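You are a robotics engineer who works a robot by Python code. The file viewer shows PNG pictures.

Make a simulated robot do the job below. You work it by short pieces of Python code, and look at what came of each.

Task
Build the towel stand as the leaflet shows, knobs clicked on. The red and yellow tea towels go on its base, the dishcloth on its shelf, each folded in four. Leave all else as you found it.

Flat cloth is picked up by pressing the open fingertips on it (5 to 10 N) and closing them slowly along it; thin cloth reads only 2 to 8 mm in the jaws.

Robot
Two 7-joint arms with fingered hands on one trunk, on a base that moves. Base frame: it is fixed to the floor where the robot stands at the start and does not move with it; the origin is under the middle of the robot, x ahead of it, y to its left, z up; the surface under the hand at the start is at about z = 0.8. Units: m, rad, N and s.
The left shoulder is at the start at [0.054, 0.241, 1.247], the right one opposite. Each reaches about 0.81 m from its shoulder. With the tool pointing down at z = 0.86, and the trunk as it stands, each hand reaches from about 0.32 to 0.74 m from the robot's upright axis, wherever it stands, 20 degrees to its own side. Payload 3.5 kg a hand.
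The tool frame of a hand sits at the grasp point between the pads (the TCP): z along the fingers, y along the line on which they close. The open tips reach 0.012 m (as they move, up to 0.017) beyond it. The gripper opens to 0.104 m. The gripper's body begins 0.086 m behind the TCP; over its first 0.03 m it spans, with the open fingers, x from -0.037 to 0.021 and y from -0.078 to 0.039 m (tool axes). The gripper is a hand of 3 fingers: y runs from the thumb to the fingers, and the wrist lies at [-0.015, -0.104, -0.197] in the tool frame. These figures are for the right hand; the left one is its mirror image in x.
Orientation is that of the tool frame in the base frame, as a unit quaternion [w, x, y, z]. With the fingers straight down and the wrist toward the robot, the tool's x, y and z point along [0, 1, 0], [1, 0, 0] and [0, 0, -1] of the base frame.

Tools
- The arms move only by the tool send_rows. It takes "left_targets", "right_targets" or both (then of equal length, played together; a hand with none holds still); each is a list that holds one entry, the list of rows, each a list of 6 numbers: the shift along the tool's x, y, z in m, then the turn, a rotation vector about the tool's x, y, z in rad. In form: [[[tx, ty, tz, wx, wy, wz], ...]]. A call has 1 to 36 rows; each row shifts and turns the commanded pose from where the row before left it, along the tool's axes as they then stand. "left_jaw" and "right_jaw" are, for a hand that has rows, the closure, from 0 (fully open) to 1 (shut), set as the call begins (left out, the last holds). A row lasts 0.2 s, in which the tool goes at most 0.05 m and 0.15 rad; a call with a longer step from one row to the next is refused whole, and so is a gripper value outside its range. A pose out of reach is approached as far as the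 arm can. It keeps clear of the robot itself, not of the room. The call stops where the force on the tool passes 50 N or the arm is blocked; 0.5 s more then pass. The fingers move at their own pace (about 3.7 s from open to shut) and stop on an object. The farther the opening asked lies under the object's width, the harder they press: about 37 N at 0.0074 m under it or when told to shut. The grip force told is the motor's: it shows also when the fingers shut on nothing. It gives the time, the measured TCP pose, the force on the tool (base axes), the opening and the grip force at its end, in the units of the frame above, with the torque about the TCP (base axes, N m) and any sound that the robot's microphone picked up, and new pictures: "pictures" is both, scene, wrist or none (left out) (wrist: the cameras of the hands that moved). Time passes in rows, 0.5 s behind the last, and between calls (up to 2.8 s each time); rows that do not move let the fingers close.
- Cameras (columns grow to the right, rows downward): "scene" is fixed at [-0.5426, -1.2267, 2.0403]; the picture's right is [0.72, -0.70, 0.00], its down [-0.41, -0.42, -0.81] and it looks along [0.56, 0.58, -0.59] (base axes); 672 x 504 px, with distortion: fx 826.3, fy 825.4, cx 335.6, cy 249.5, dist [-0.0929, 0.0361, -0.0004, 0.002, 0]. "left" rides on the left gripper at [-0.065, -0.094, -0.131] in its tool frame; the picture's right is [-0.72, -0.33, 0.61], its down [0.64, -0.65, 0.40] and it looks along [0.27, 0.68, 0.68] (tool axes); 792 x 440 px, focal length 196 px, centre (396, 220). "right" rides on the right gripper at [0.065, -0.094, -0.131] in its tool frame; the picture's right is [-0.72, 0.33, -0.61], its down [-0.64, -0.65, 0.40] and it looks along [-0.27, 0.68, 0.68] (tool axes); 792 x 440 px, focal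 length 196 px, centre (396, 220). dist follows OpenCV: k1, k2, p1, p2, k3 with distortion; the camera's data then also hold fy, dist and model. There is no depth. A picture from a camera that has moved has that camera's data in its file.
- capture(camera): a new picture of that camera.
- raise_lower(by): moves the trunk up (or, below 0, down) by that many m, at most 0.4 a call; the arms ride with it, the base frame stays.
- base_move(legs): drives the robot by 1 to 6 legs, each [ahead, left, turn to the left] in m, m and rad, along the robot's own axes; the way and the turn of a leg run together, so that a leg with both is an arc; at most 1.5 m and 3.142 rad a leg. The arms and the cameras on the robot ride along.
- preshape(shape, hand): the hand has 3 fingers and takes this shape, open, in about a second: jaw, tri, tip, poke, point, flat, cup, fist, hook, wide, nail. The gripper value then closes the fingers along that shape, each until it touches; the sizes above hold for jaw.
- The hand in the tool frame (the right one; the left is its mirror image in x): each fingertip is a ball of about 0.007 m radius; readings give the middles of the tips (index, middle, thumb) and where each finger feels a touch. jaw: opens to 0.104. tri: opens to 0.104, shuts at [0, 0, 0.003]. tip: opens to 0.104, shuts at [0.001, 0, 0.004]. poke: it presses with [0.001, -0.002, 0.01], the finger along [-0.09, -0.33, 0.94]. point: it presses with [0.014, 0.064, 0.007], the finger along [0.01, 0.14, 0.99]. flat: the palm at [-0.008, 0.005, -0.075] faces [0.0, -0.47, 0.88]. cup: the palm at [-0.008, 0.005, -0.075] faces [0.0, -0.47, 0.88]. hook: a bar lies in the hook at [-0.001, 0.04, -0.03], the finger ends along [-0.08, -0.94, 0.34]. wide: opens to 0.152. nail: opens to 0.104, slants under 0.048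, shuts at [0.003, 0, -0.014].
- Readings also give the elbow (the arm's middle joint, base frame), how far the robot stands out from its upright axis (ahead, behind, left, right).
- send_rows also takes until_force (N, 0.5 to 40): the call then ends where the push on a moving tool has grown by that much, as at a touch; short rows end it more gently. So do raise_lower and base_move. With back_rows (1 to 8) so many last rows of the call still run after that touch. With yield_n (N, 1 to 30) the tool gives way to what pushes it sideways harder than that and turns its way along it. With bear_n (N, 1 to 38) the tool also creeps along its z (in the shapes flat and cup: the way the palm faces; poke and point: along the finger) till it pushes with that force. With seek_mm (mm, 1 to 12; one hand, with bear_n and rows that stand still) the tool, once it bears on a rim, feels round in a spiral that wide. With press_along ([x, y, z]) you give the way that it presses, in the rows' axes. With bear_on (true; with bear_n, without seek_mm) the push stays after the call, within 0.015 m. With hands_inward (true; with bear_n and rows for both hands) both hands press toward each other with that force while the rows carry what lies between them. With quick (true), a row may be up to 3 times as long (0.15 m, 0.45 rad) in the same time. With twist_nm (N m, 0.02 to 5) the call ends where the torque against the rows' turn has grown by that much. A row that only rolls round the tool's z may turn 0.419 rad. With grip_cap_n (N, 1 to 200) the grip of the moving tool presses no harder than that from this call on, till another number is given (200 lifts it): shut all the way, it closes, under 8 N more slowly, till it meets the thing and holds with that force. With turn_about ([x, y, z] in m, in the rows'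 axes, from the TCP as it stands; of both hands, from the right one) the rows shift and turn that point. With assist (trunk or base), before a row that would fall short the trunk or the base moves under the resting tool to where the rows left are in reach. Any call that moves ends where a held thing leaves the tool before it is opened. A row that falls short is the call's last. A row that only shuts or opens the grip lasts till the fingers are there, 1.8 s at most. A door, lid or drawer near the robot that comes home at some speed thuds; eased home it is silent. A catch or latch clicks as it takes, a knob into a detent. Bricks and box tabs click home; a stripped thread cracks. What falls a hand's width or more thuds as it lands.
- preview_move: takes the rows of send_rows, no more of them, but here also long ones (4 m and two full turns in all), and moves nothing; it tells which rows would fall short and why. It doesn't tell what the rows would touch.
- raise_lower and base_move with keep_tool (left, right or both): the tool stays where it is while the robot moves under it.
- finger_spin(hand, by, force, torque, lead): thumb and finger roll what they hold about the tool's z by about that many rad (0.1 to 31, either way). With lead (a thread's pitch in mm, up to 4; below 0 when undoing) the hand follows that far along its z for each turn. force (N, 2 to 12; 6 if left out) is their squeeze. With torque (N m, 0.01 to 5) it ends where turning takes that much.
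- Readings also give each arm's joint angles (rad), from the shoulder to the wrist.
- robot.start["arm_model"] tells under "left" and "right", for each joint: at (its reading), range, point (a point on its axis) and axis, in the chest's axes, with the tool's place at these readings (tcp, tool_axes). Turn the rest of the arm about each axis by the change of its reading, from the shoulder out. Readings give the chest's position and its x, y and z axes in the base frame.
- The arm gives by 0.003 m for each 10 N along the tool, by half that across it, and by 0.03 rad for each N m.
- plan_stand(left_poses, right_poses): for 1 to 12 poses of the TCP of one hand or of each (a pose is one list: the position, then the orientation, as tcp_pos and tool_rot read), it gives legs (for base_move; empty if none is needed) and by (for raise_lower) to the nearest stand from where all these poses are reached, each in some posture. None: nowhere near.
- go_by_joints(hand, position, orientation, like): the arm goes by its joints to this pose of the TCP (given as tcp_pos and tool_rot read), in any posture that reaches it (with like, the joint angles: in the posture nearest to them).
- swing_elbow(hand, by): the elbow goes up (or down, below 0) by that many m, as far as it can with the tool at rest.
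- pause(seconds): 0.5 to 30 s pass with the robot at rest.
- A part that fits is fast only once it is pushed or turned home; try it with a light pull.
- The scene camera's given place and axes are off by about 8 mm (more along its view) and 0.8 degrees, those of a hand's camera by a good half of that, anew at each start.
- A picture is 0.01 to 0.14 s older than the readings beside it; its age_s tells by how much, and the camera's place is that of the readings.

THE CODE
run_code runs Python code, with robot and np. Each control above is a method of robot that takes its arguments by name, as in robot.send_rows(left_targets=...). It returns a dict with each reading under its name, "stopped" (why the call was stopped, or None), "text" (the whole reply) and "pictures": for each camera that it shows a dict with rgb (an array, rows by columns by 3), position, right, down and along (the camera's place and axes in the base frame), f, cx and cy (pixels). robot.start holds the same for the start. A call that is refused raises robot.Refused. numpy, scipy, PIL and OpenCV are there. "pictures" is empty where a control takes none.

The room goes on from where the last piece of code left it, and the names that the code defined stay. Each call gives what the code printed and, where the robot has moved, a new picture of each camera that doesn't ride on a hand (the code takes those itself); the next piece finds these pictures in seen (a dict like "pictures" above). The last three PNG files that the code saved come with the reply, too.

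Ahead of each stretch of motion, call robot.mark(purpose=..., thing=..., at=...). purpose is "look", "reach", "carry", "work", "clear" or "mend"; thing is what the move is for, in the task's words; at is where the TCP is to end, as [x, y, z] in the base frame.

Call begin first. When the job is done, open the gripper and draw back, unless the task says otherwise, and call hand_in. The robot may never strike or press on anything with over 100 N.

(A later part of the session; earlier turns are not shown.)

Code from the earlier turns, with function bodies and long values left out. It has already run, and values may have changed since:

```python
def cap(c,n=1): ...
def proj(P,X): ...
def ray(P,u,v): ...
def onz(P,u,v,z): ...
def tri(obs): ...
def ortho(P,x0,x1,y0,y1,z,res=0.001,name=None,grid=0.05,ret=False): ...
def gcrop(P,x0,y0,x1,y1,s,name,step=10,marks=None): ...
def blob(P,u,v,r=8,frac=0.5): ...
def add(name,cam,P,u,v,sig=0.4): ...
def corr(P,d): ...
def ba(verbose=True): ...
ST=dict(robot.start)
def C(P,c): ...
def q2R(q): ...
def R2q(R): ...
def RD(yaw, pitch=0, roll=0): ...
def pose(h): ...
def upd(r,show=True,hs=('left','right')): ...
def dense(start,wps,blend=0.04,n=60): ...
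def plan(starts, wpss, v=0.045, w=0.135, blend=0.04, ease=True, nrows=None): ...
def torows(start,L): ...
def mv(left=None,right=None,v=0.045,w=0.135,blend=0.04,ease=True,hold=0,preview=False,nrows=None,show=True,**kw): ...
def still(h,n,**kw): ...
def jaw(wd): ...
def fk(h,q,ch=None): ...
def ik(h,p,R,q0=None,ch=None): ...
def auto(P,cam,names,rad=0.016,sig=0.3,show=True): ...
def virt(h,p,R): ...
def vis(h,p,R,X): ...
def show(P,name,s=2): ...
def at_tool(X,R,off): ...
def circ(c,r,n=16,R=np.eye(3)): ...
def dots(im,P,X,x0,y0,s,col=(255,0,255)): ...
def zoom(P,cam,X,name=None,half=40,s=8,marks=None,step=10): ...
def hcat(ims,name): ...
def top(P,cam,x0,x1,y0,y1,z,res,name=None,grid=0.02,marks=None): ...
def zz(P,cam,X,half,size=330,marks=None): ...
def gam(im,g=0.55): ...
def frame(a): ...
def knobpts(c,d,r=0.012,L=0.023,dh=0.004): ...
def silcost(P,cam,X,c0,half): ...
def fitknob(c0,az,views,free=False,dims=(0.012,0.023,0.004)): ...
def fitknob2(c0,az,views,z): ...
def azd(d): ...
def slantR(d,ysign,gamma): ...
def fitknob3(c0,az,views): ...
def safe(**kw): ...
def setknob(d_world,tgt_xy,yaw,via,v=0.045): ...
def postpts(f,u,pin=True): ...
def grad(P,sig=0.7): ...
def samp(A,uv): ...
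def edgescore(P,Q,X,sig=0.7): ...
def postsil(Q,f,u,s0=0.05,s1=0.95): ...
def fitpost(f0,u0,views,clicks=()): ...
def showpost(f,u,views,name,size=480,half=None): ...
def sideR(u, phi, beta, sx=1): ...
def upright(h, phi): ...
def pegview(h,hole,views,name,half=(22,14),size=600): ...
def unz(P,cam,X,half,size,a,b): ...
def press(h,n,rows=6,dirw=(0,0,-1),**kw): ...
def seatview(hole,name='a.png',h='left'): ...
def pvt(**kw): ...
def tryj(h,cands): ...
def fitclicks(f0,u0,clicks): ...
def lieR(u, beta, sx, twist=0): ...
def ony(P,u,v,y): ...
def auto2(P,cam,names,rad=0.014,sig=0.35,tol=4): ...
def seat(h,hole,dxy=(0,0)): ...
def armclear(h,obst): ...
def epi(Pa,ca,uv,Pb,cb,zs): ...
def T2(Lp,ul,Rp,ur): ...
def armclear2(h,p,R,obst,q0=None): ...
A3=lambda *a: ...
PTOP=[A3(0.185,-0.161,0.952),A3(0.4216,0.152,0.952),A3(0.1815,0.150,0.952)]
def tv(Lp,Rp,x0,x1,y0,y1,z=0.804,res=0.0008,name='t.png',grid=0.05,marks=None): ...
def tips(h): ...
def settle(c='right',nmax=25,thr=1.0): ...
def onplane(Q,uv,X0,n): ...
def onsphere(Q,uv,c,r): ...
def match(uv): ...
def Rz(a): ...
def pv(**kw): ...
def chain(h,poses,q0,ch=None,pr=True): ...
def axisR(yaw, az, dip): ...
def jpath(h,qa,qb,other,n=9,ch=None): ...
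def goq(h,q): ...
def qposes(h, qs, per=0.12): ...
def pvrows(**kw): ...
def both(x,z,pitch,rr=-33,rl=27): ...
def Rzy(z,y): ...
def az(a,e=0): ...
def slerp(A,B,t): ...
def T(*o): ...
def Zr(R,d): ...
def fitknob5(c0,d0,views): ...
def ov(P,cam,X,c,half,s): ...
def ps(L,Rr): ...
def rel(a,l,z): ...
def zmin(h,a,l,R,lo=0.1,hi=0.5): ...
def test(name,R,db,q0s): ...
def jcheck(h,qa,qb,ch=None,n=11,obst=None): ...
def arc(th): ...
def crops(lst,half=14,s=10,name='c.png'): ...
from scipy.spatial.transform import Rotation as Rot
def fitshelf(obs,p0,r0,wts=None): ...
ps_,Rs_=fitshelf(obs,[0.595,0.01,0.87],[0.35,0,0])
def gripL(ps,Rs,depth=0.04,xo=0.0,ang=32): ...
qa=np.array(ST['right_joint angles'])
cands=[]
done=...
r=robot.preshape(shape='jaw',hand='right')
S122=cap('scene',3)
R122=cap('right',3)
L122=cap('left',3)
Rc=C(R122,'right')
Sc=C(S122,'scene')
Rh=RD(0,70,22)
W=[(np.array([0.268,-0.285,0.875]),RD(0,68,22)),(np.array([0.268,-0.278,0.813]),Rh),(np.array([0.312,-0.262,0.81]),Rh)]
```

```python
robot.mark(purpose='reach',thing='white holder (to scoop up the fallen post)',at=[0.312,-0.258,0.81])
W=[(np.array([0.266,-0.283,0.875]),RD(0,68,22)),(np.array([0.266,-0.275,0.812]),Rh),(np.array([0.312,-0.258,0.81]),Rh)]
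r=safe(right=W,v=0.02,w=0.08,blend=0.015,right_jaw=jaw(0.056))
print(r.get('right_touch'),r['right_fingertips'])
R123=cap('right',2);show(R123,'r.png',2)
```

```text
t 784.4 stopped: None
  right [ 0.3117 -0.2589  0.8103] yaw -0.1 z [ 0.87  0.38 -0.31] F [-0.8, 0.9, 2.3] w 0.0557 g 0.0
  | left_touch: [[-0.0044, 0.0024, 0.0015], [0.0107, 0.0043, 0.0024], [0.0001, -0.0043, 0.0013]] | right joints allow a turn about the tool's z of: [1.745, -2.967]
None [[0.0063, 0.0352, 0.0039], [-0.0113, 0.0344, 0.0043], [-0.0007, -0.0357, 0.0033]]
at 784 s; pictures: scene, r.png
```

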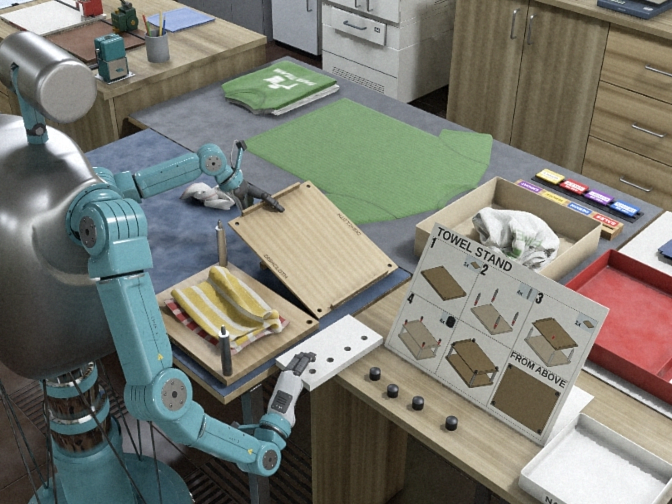

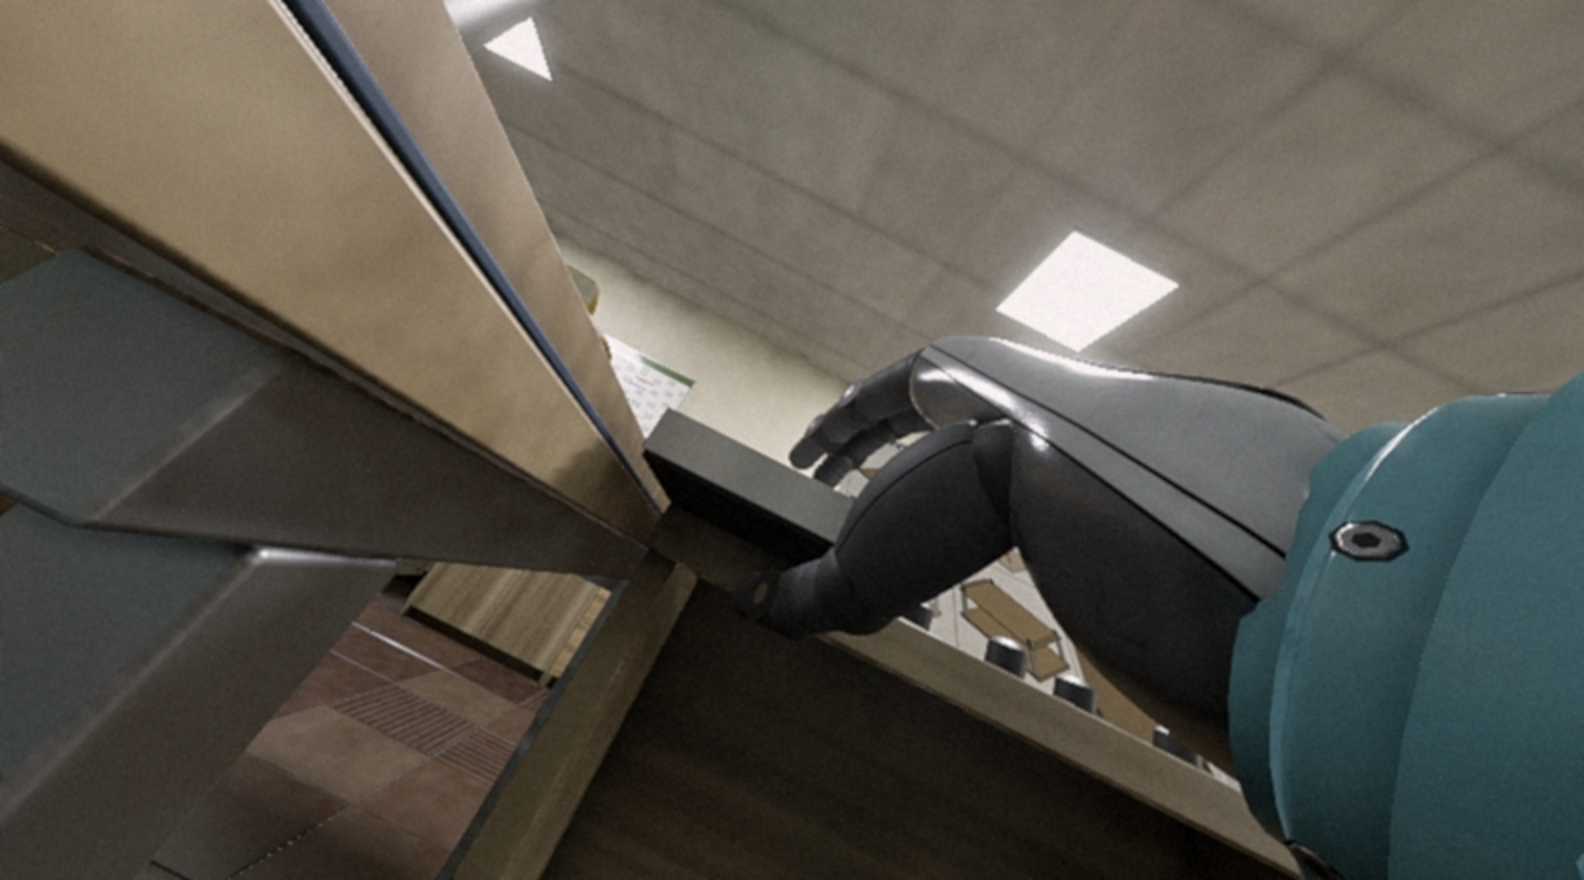

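```python
r=still('right',8,right_jaw=1.0,grip_cap_n=8)
print(r.get('right_touch'),r['right_fingertips'],r['right_width'])
S124=cap('scene',2);gcrop(S124,250,290,410,410,6,'s.png',10)
R124=cap('right',2);gcrop(R124,290,160,490,340,5,'r.png',20)
```

```text
t 787.8 stopped: None
  right [ 0.3125 -0.259   0.8112] yaw -0.4 z [ 0.87  0.38 -0.31] F [0.6, 0.8, 3.3] w 0.0196 g 7.9
  | left_mean force: [-2.67, 2.83, -7.6] | left_touch: [[-0.0059, 0.0031, 0.0021], [0.0116, 0.0042, 0.0031], [-0.0001, -0.0047, 0.0009]] | right_mean force: [-0.41, 0.87, 3.03] | right_touch: [[0.0059, 0.0115, 0.0059], [-0.0124, 0.0149, 0.0064], [0.0012, -0.012, 0.0015]] | right joints allow a turn about the tool's z of: [1.745, -2.967]
[[0.0059, 0.0115, 0.0059], [-0.0124, 0.0149, 0.0064], [0.0012, -0.012, 0.0015]] [[0.0062, 0.016, 0.0042], [-0.0104, 0.0189, 0.0044], [0.0001, -0.0171, 0.0021]] 0.0196
at 788 s; pictures: scene, s.png, r.png
```

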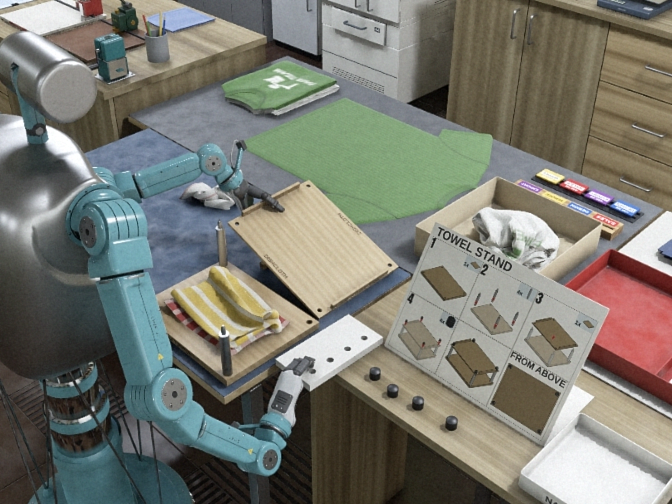

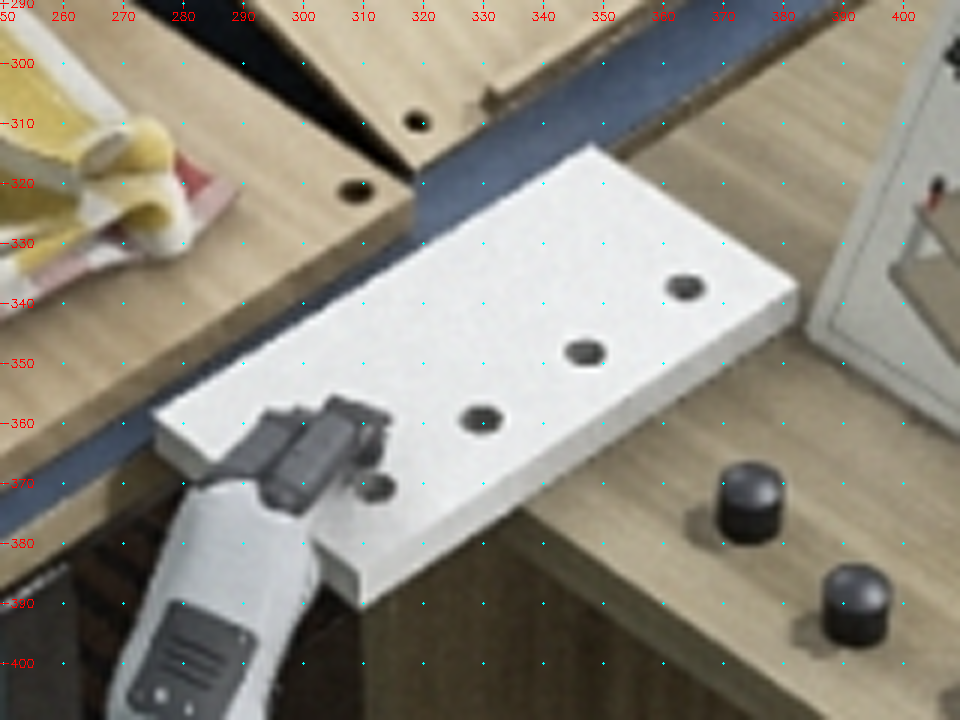

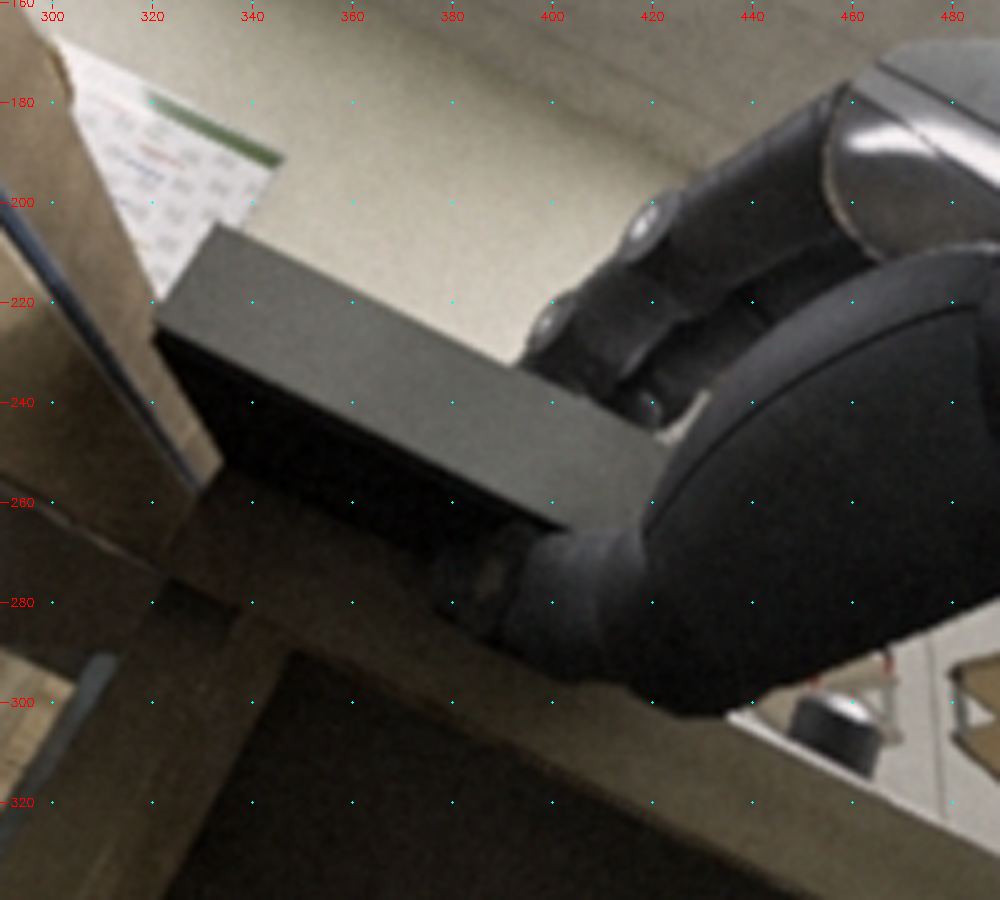

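```python
def harc(th):
    a=np.radians(th)
    return np.array([0.507-0.195*np.cos(a)+0.0105*np.sin(a),-0.258,0.80+0.195*np.sin(a)+0.0105*np.cos(a)])
robot.mark(purpose='carry',thing='white holder (to scoop up the fallen post)',at=[float(v) for v in harc(20)])
r=safe(right=[(harc(t),Rh) for t in (7,14,20)],v=0.01)
print(r.get('right_touch'),r['right_fingertips'],r['right_width'],r['right_ft_torque'])
S125=cap('scene',3);gcrop(S125,250,290,410,410,6,'s.png',10)
R125=cap('right',3);show(R125,'r.png',2)
```

```text
t 790.1 stopped: None
  right [ 0.3272 -0.2579  0.8761] yaw 0.7 z [ 0.87  0.37 -0.32] F [-0.1, 0.5, -0.9] w 0.0191 g 8.2
  | left_touch: [[-0.0067, 0.0025, 0.0016], [0.011, 0.0042, 0.0021], [0.0005, -0.0049, 0.0015]] | right_touch: [[0.0062, 0.0099, 0.0034], -, [0.0013, -0.0111, 0.0024]] | right joints allow a turn about the tool's z of: [1.396, -2.967]
[[0.0062, 0.0099, 0.0034], None, [0.0013, -0.0111, 0.0024]] [[0.0063, 0.0153, 0.0041], [-0.0113, 0.0167, 0.0032], [0.0017, -0.0169, 0.003]] 0.0191 [-0.04, 0.45, -0.06]
at 790 s; pictures: scene, s.png, r.png
```

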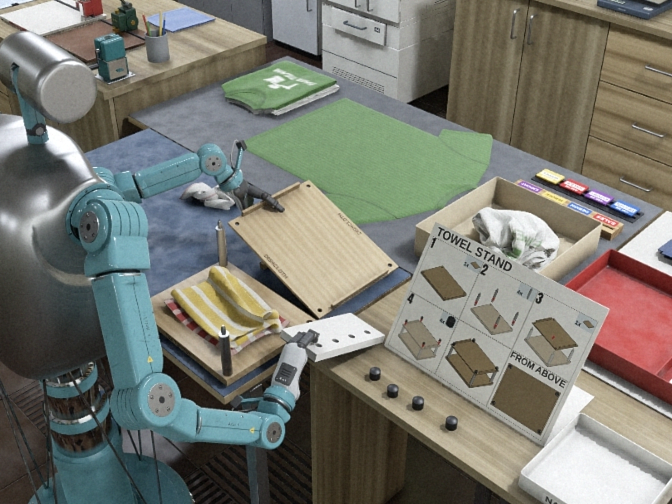

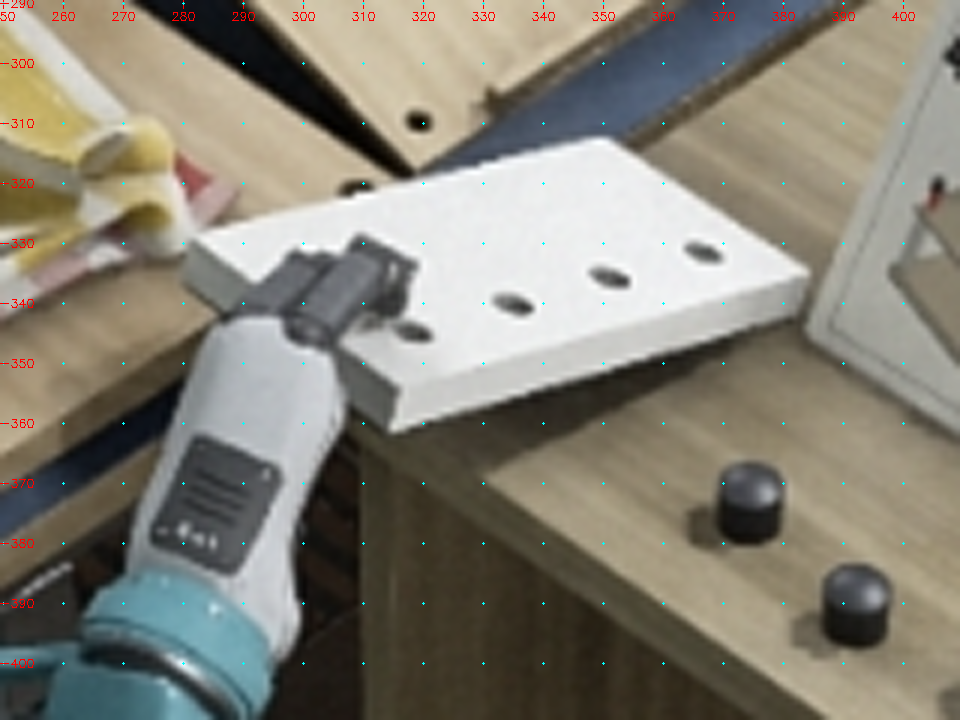

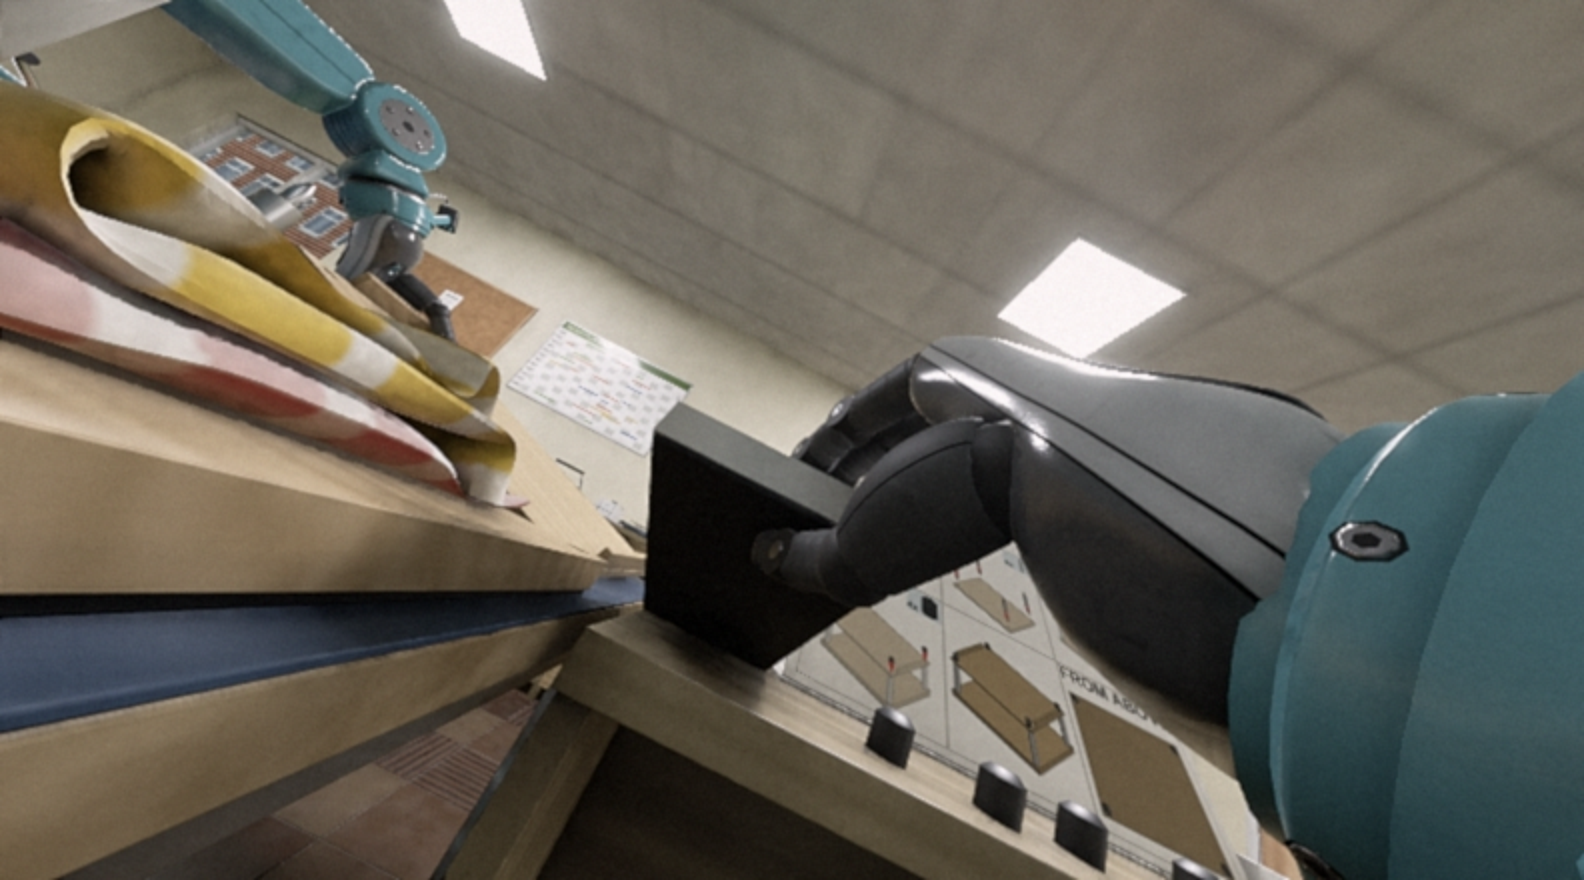

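```python
r=still('right',4,right_jaw=1.0,grip_cap_n=200)
print(r.get('right_touch'),r['right_fingertips'],r['right_width'],r['right_ft_torque'])
robot.mark(purpose='carry',thing='shelf and white holder (to scoop up the fallen post)',at=[0.327,-0.258,0.90])
r=robot.raise_lower(by=0.025);upd(r)
print(r.get('right_touch'),r.get('left_touch'),r['right_ft_torque'],r['left_ft_torque'])
S126=cap('scene',3);gcrop(S126,220,160,420,400,4,'s.png',20)
R126=cap('right',3);show(R126,'r.png',2);L126=cap('left',3);show(L126,'l.png',2)
```

```text
t 790.9 stopped: None
  right [ 0.3272 -0.258   0.8762] yaw 0.7 z [ 0.87  0.37 -0.32] F [-0.2, 0.7, -0.8] w 0.015 g 36.6
  | left_mean force: [-2.62, 2.88, -7.43] | left_touch: [[-0.0065, 0.0034, 0.0026], [0.0116, 0.0042, 0.0025], [0.0006, -0.0052, 0.001]] | right_mean force: [-0.19, 0.61, -0.77] | right_touch: [[0.0072, 0.0104, 0.0043], [-0.009, 0.0114, 0.0032], [0.0011, -0.01, 0.002]] | right joints allow a turn about the tool's z of: [1.396, -2.967]
[[0.0072, 0.0104, 0.0043], [-0.009, 0.0114, 0.0032], [0.0011, -0.01, 0.002]] [[0.0075, 0.0156, 0.0047], [-0.0109, 0.0156, 0.0032], [0.0014, -0.0138, 0.003]] 0.015 [0.0, 0.39, -0.1]
t 791.9 stopped: None
  left [0.5925 0.1352 0.9328] yaw 92.4 z [ 0.56 -0.77 -0.31] F [-2.7, 2.7, -7.4] w 0.0073 g 36.8
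  right [ 0.3273 -0.2585  0.8998] yaw 1.1 z [ 0.87  0.37 -0.33] F [0.2, 1.3, -1.5] w 0.0143 g 36.8
  | left_touch: [[-0.0058, 0.002, 0.0026], [0.0118, 0.0049, 0.003], [0.0001, -0.0045, 0.0017]] | right_touch: [[0.0066, 0.0118, 0.0049], [-0.0104, 0.0118, 0.003], [0.0023, -0.0083, 0.0021]]
[[0.0066, 0.0118, 0.0049], [-0.0104, 0.0118, 0.003], [0.0023, -0.0083, 0.0021]] [[-0.0058, 0.002, 0.0026], [0.0118, 0.0049, 0.003], [0.0001, -0.0045, 0.0017]] [-0.12, 0.75, -0.11] [0.09, -0.51, -0.05]
at 792 s; pictures: scene, s.png, r.png, l.png
```

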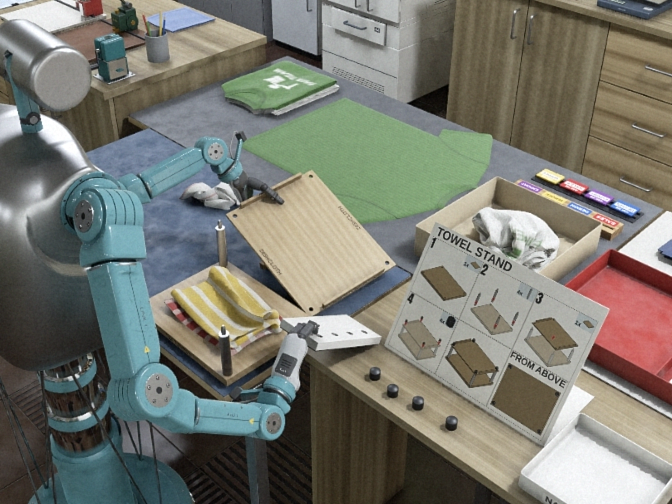

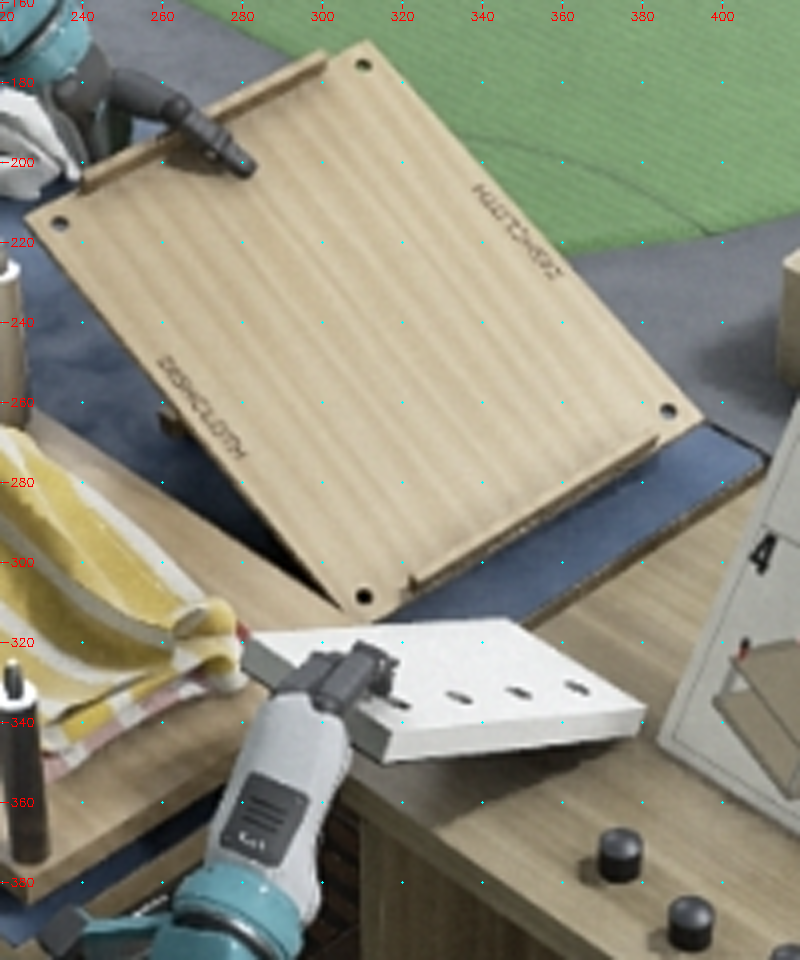

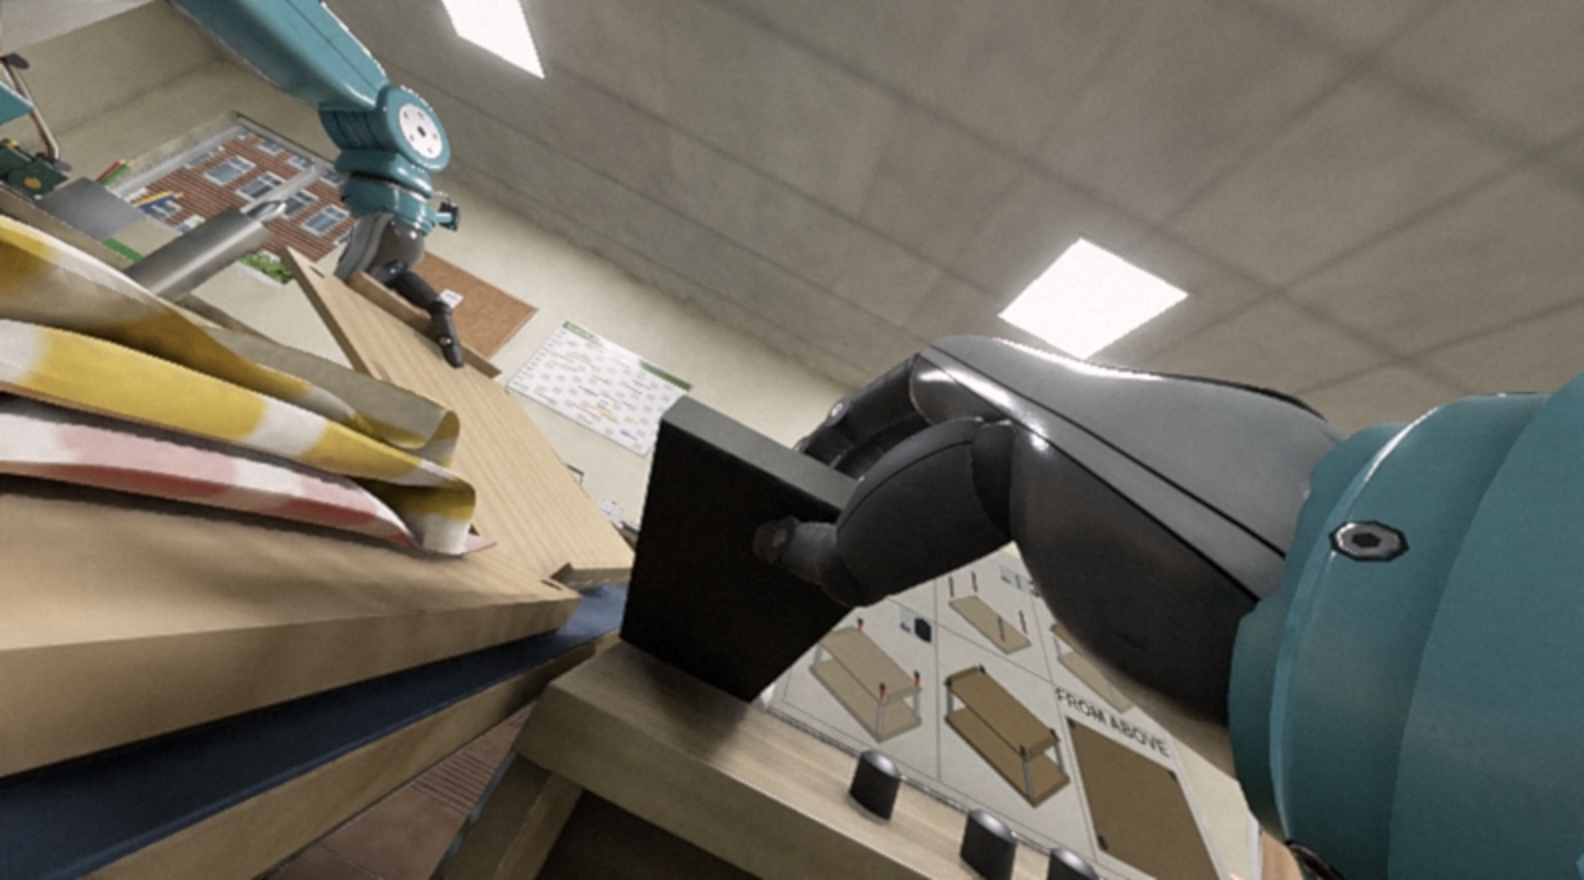

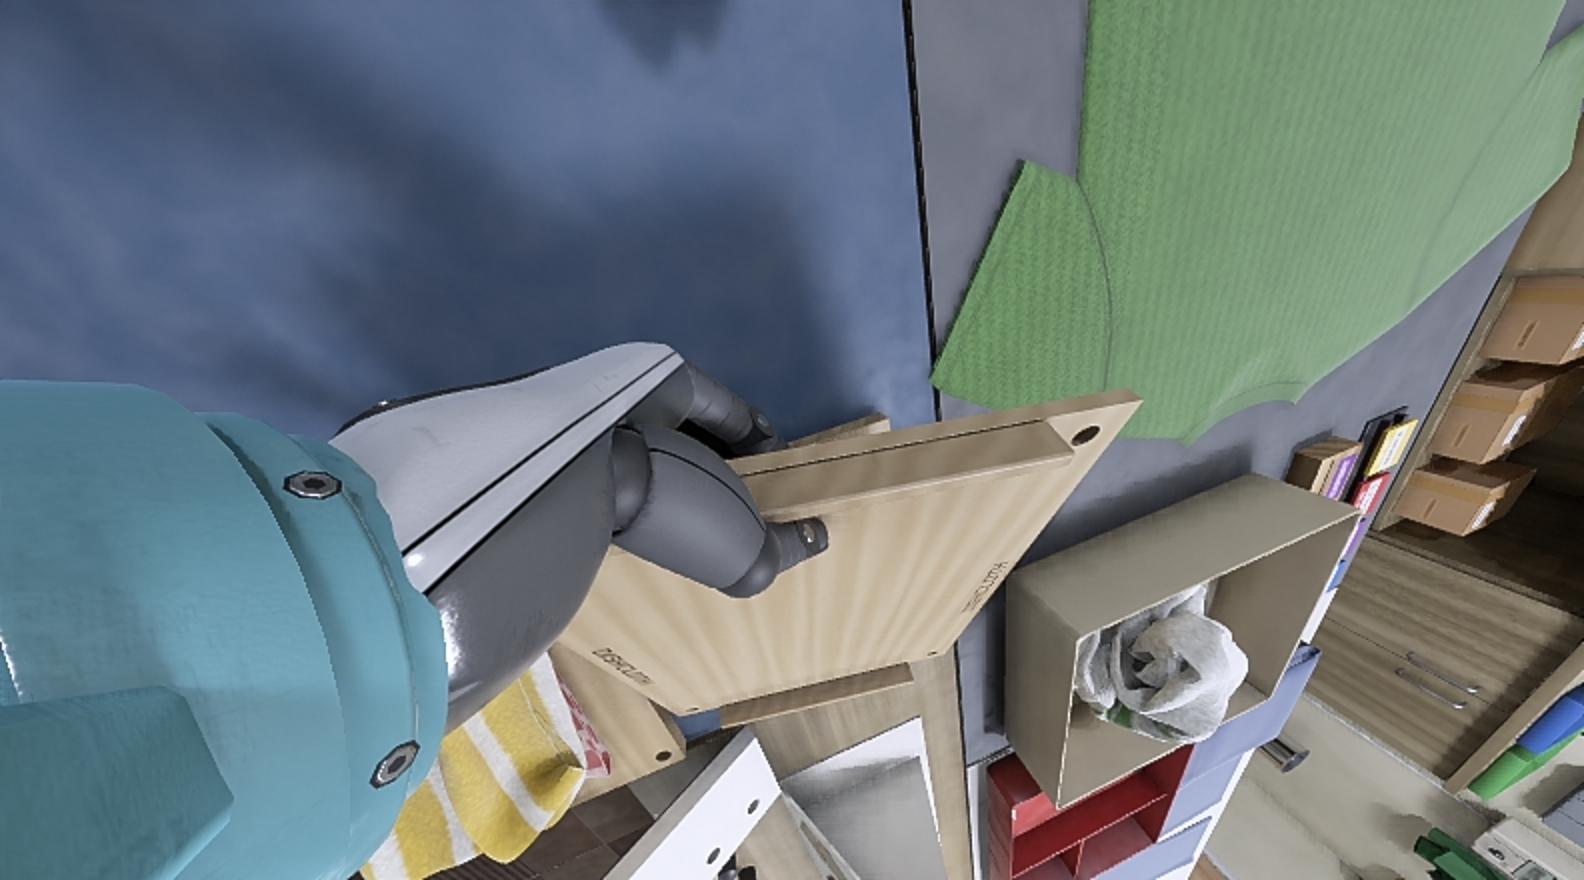

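```python
TT=[]
for i in range(4):
    r=robot.pause(seconds=0.5);upd(r,show=False)
    TT.append(r['right_ft_torque']+r['right_wrist_force']+r['left_ft_torque']+r['left_wrist_force'])
    print(r.get('right_mean force'),r.get('left_mean force'))
print(np.round(TT,2));print(np.round(np.mean(TT,0),2))
S127=cap('scene',4);R127=cap('right',4);L127=cap('left',4)
crops([(S127,310,175.3),(S127,386.2,262),(S127,310.3,308.3),(S127,234.3,214.8),(L127,542.5,217),(L127,465.5,326.5),(L127,346,354),(S127,380.3,335.8),(S127,346,314),(S127,316.8,342),(R127,310,317),(R127,374.5,350)])
```

```text
[0.33, 1.11, -2.08] [-2.89, 2.33, -7.72]
[0.33, 1.12, -2.12] [-1.97, 3.03, -8.11]
[0.36, 1.08, -2.12] [-1.94, 3.07, -8.12]
[0.36, 1.12, -2.13] [-1.99, 3.04, -8.17]
[[-0.1   0.71 -0.08  0.4   1.2  -2.    0.09 -0.58 -0.03 -2.2   2.8  -8.5 ]
 [-0.09  0.71 -0.05  0.4   1.   -2.1   0.07 -0.5  -0.11 -1.9   3.2  -7.9 ]
 [-0.1   0.7  -0.06  0.4   1.1  -2.1   0.07 -0.53 -0.1  -2.1   3.1  -8.1 ]
 [-0.09  0.7  -0.06  0.4   1.2  -2.1   0.07 -0.54 -0.11 -2.    3.1  -8.2 ]]
[-0.1   0.7  -0.06  0.4   1.12 -2.07  0.08 -0.54 -0.09 -2.05  3.05 -8.18]
at 794 s; pictures: scene, c.png
```

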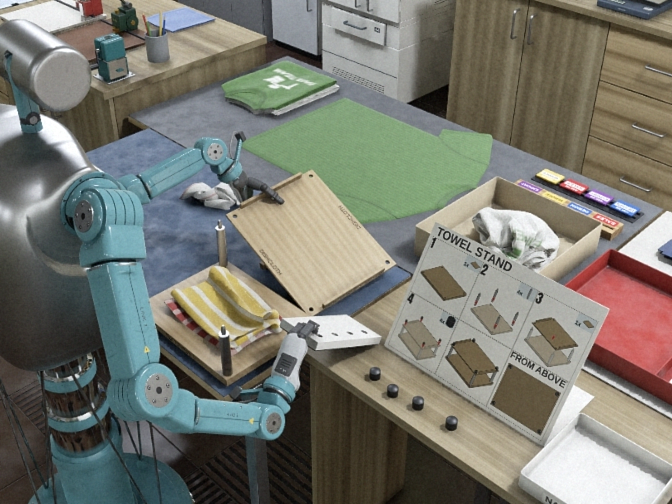

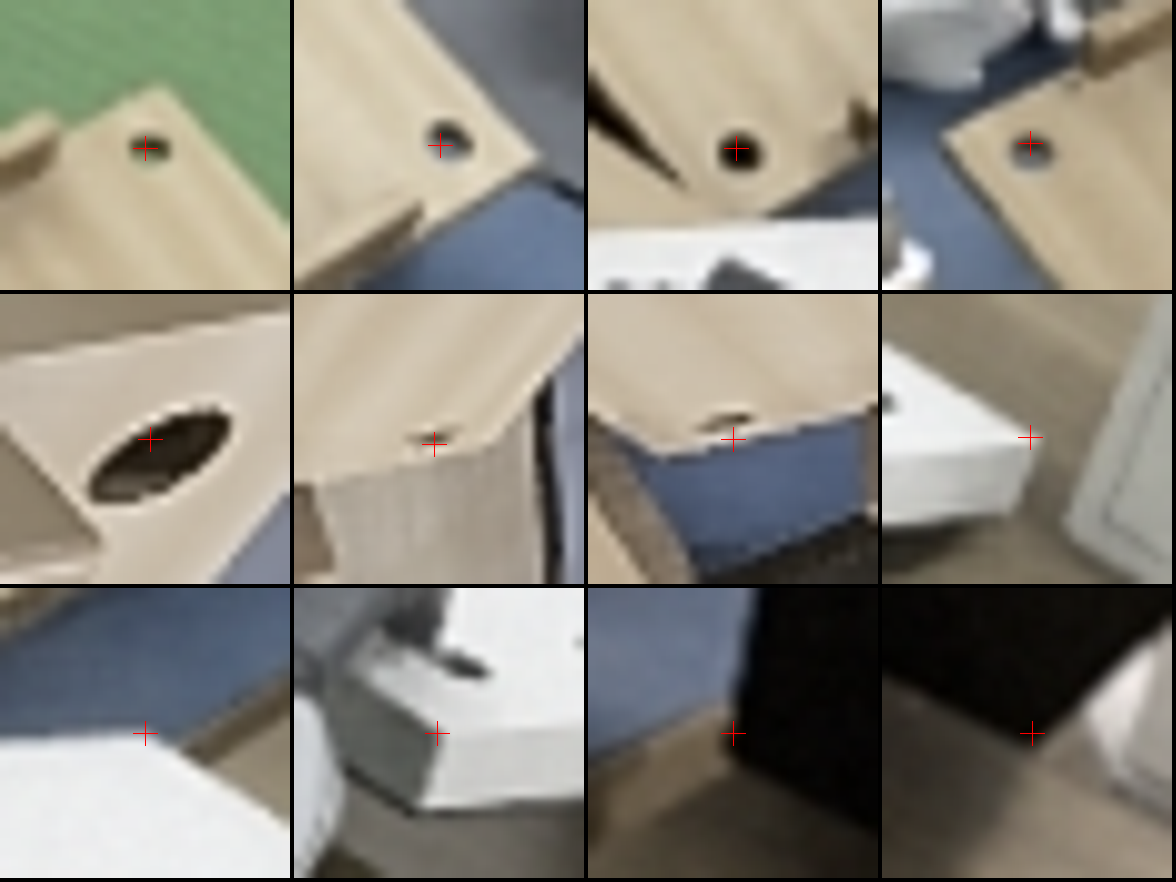

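```python
Sc=C(S127,'scene');Lc=C(L127,'left');Rc=C(R127,'right')
obs=[(Sc,'FL',310.3,175.4),(Sc,'FR',387.1,261.5),(Sc,'NR',310.7,308.7),(Sc,'NL',234.5,215.5),(Lc,'FL',543.4,218.7),(Lc,'FR',465.2,326),(Lc,'NR',345.2,352.3)]
ps_,Rs_=fitshelf(obs,ps_,[0.4,0,0])
print(ps_,Rot.from_matrix(Rs_).as_euler('xyz',degrees=True))
for sx in (-1,1): print('low corner',np.round(ps_+Rs_@[sx*0.135,-0.1725,-0.006],4))
pl,Rl=pose('left');print('in tool',np.round(Rl.T@(ps_-pl),4));print(np.round(Rl.T@Rs_,3)); print('tcp in shelf',np.round(Rs_.T@(pl-ps_),4))
HX,HY,HZ=0.11,0.055,0.01
obs=[(Sc,(HX,-HY,HZ),380.6,335.8),(Sc,(HX,HY,HZ),346,314),(Sc,(-HX,-HY,HZ),316.8,342),(Sc,(-HX,-HY,-HZ),314.6,349.6),(Sc,(HX,-HY,-HZ),378.2,343.1),(Rc,(HX,HY,-HZ),309.3,319),(Rc,(HX,-HY,-HZ),374,351.3),(Rc,(-HX,HY,-HZ),330.5,209.3),(Rc,(-HX,HY,HZ),341.5,196.5)]
ph_,Rh_=fitshelf(obs,[0.4,-0.25,0.85],[0,0.5,0])
print(ph_,Rot.from_matrix(Rh_).as_euler('xyz',degrees=True))
for sy in (-1,1): print('low corner',np.round(ph_+Rh_@[HX,sy*HY,-HZ],4))
pr,Rr=pose('right');print('in tool',np.round(Rr.T@(ph_-pr),4));print(np.round(Rr.T@Rh_,3)); print('tcp in holder',np.round(Rh_.T@(pr-ph_),4))
```

```text
res mm [ 0.6 -0.8  0.5 -0.3  0.7  0.2 -0.2  0.3 -0.3 -0.1  0.4 -0.5 -1.4  0.1]
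[0.5862137  0.012311   0.88950241] [22.57381167 -7.17880238 -5.27702408]
low corner [ 0.4473 -0.1325  0.8014]
low corner [ 0.7141 -0.1571  0.8352]
in tool [ 0.0771 -0.0014  0.1046]
[[-0.796 -0.586  0.151]
 [-0.162 -0.034 -0.986]
 [ 0.583 -0.81  -0.068]]
tcp in shelf [ 0.0002  0.1299 -0.006 ]
res mm [ 1.6  0.1 -0.2 -0.2  2.5 -0.7  0.5  1.6  0.1  1.6 -2.6 -1.6  2.6  0.1 -2.2 -1.1 -0.4 -1.1]
[ 0.40490623 -0.24907     0.86196711] [-0.76382864 28.03914525  0.64941426]
low corner [ 0.4983 -0.3031  0.8021]
low corner [ 0.4963 -0.1932  0.8008]
in tool [-0.0234 -0.0088  0.0835]
[[-0.359  0.932 -0.038]
 [-0.133 -0.011  0.991]
 [ 0.924  0.361  0.128]]
tcp in holder [-0.0867 -0.0084 -0.0029]
at 794 s; pictures: none, as the robot has not moved
```

```python
pl,Rl=pose('left');pr,Rr=pose('right')
SREL=(Rl.T@(ps_-pl),Rl.T@Rs_); HREL=(Rr.T@(ph_-pr),Rr.T@Rh_)
def Rxyz(x,y,z): return Rot.from_euler('xyz',[x,y,z],degrees=True).as_matrix()
def tcp_for(rel,pobj_pt,local_pt,Robj):
    # TCP pose so that object's local_pt is at pobj_pt with orientation Robj
    Rt=Robj@rel[1].T
    c=np.array(pobj_pt)-Robj@np.array(local_pt)
    return c-Rt@rel[0],Rt
cn=np.array([-0.135,-0.1725,-0.006]); c0=ps_+Rs_@cn
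WL=[tcp_for(SREL,c0+[0.002,0,0.0],cn,Rxyz(35,-5,-3)),tcp_for(SREL,c0+[0.005,0.0,0.002],cn,Rxyz(48,-3,-1)),tcp_for(SREL,c0+[0.005,0.015,0.025],cn,Rxyz(58,-2,-2)),tcp_for(SREL,c0+[-0.0,0.12,0.06],cn,Rxyz(72,0,-12))]
he=np.array([HX,0,-HZ]); h0=ph_+Rh_@he
WR=[tcp_for(HREL,h0,he,Rxyz(0,38,0.6)),tcp_for(HREL,h0+[0,0,0.002],he,Rxyz(0,48,0.6)),tcp_for(HREL,h0+[-0.015,-0.003,0.02],he,Rxyz(0,58,0.6)),tcp_for(HREL,h0+[-0.08,-0.01,0.05],he,Rxyz(0,72,0.6))]
chain('left',[(pl,Rl)]+WL,np.array(ST['left_joint angles']));chain('right',[(pr,Rr)]+WR,np.array(ST['right_joint angles']))
print(pv(left=WL,right=WR))
for p,R in WL:
    w=p+R@[0.015,-0.104,-0.197];print(np.round(w,3),np.linalg.norm(w-[0.007,0.363,1.277]))
print(ST['chest position'])
```

```text
[0.592 0.134 0.934] [ 0.71 -0.26 -0.02  1.13  0.18 -1.25  2.18] 0.0 0.0 elbow [0.2  0.29 1.06] forearm down -6
[0.582 0.109 0.986] [ 0.77 -0.35 -0.17  1.22 -0.1  -1.47  2.39] 0.0 0.0 elbow [0.2  0.25 1.08] forearm down -17
[0.579 0.068 1.035] [ 1.04 -0.37 -0.47  0.99 -0.07 -1.64  2.67] 0.0 0.0 elbow [0.24 0.24 1.14] forearm down -17
[0.584 0.038 1.087] [ 1.64 -0.37 -1.54  0.54  1.09 -1.47  2.97] 0.0007 0.002 elbow [0.27 0.23 1.28] forearm down -0
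[0.599 0.051 1.149] [ 1.76 -0.37 -1.57  0.53  1.07 -1.58  2.69] 0.0136 0.033 elbow [0.27 0.23 1.31] forearm down -4
[ 0.327 -0.258  0.9  ] [-0.39  0.63 -0.    1.36  0.18  1.04  0.57] 0.0 0.0 elbow [-0.08 -0.3   1.05] forearm down 41
[ 0.347 -0.258  0.928] [-0.5   0.73  0.07  1.64  0.25  0.7   0.63] 0.0 0.0 elbow [-0.1  -0.32  1.08] forearm down 32
[ 0.371 -0.258  0.954] [-0.55  0.87  0.14  1.82  0.33  0.38  0.72] 0.0 0.0 elbow [-0.09 -0.35  1.11] forearm down 24
[ 0.384 -0.261  0.992] [-0.66  1.06  0.28  1.99  0.44  0.11  0.84] 0.0 0.0 elbow [-0.07 -0.39  1.15] forearm down 19
[ 0.363 -0.267  1.041] [-1.01  1.17  0.79  2.16  1.37 -0.26  0.22] 0.0 0.0 elbow [-0.08 -0.4   1.21] forearm down 12
left hand would fall short: row 7, 8 (row 7: joint 2 at its end (1 is at the shoulder); short by 0.01 m and 0.035 rad; no clear posture reaches the last pose from here; i
[0.459 0.174 1.161] 0.5038192192880879
[0.459 0.085 1.223] 0.5337333833653418
[0.467 0.024 1.277] 0.5713581445660728
[0.478 0.01  1.332] 0.5909888339492052
[-0.0184, 0.1216, 1.2786]
at 794 s; pictures: scene
```

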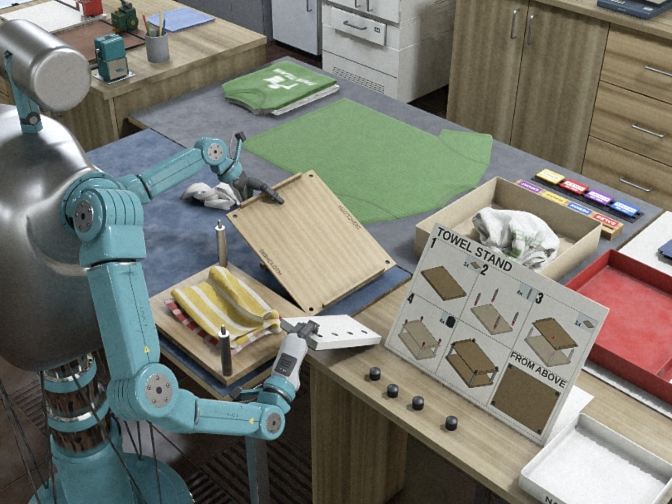

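```python
WL=[tcp_for(SREL,c0+[0.003,0,0.0],cn,Rxyz(35,-5,-3)),tcp_for(SREL,c0+[0.008,0.0,0.003],cn,Rxyz(46,-3,-1)),tcp_for(SREL,c0+[0.010,0.065,0.035],cn,Rxyz(59,-2,0)),tcp_for(SREL,c0+[0.010,0.19,0.05],cn,Rxyz(76,0,0))]
WR=[tcp_for(HREL,h0,he,Rxyz(0,37,0.6)),tcp_for(HREL,h0+[0,0,0.002],he,Rxyz(0,46,0.6)),tcp_for(HREL,h0+[-0.008,-0.002,0.012],he,Rxyz(0,52,0.6)),tcp_for(HREL,h0+[-0.02,-0.005,0.03],he,Rxyz(0,55,0.6))]
chain('left',[(pl,Rl)]+WL,np.array(ST['left_joint angles']));chain('right',[(pr,Rr)]+WR,np.array(ST['right_joint angles']))
print(pv(left=WL,right=WR))
```

```text
[0.592 0.134 0.934] [ 0.71 -0.26 -0.02  1.13  0.18 -1.25  2.18] 0.0 0.0 elbow [0.2  0.29 1.06] forearm down -6
[0.583 0.109 0.986] [ 0.78 -0.35 -0.17  1.21 -0.1  -1.47  2.39] 0.0 0.0 elbow [0.2  0.26 1.08] forearm down -17
[0.583 0.075 1.029] [ 1.   -0.37 -0.4   1.02 -0.1  -1.61  2.62] 0.0 0.0 elbow [0.24 0.24 1.13] forearm down -18
[0.583 0.088 1.1  ] [ 1.27 -0.37 -0.58  0.86 -0.   -1.81  2.68] 0.0 0.0 elbow [0.27 0.24 1.2 ] forearm down -19
[0.592 0.131 1.145] [ 1.55 -0.37 -0.89  0.55  0.23 -1.86  2.62] 0.0 0.0 elbow [0.27 0.23 1.27] forearm down -11
[ 0.327 -0.258  0.9  ] [-0.39  0.63 -0.    1.36  0.18  1.04  0.57] 0.0 0.0 elbow [-0.08 -0.3   1.05] forearm down 41
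[ 0.345 -0.258  0.926] [-0.5   0.72  0.07  1.61  0.25  0.73  0.62] 0.0 0.0 elbow [-0.1  -0.32  1.07] forearm down 33
[ 0.366 -0.258  0.95 ] [-0.55  0.84  0.13  1.79  0.31  0.44  0.7 ] 0.0 0.0 elbow [-0.09 -0.35  1.1 ] forearm down 26
[ 0.374 -0.26   0.973] [-0.61  0.94  0.21  1.91  0.37  0.26  0.77] 0.0 0.0 elbow [-0.09 -0.37  1.13] forearm down 22
[ 0.37  -0.263  0.997] [-0.72  1.01  0.34  2.    0.41  0.18  0.82] 0.0 0.0 elbow [-0.09 -0.38  1.15] forearm down 20
OK
at 794 s; pictures: scene
```

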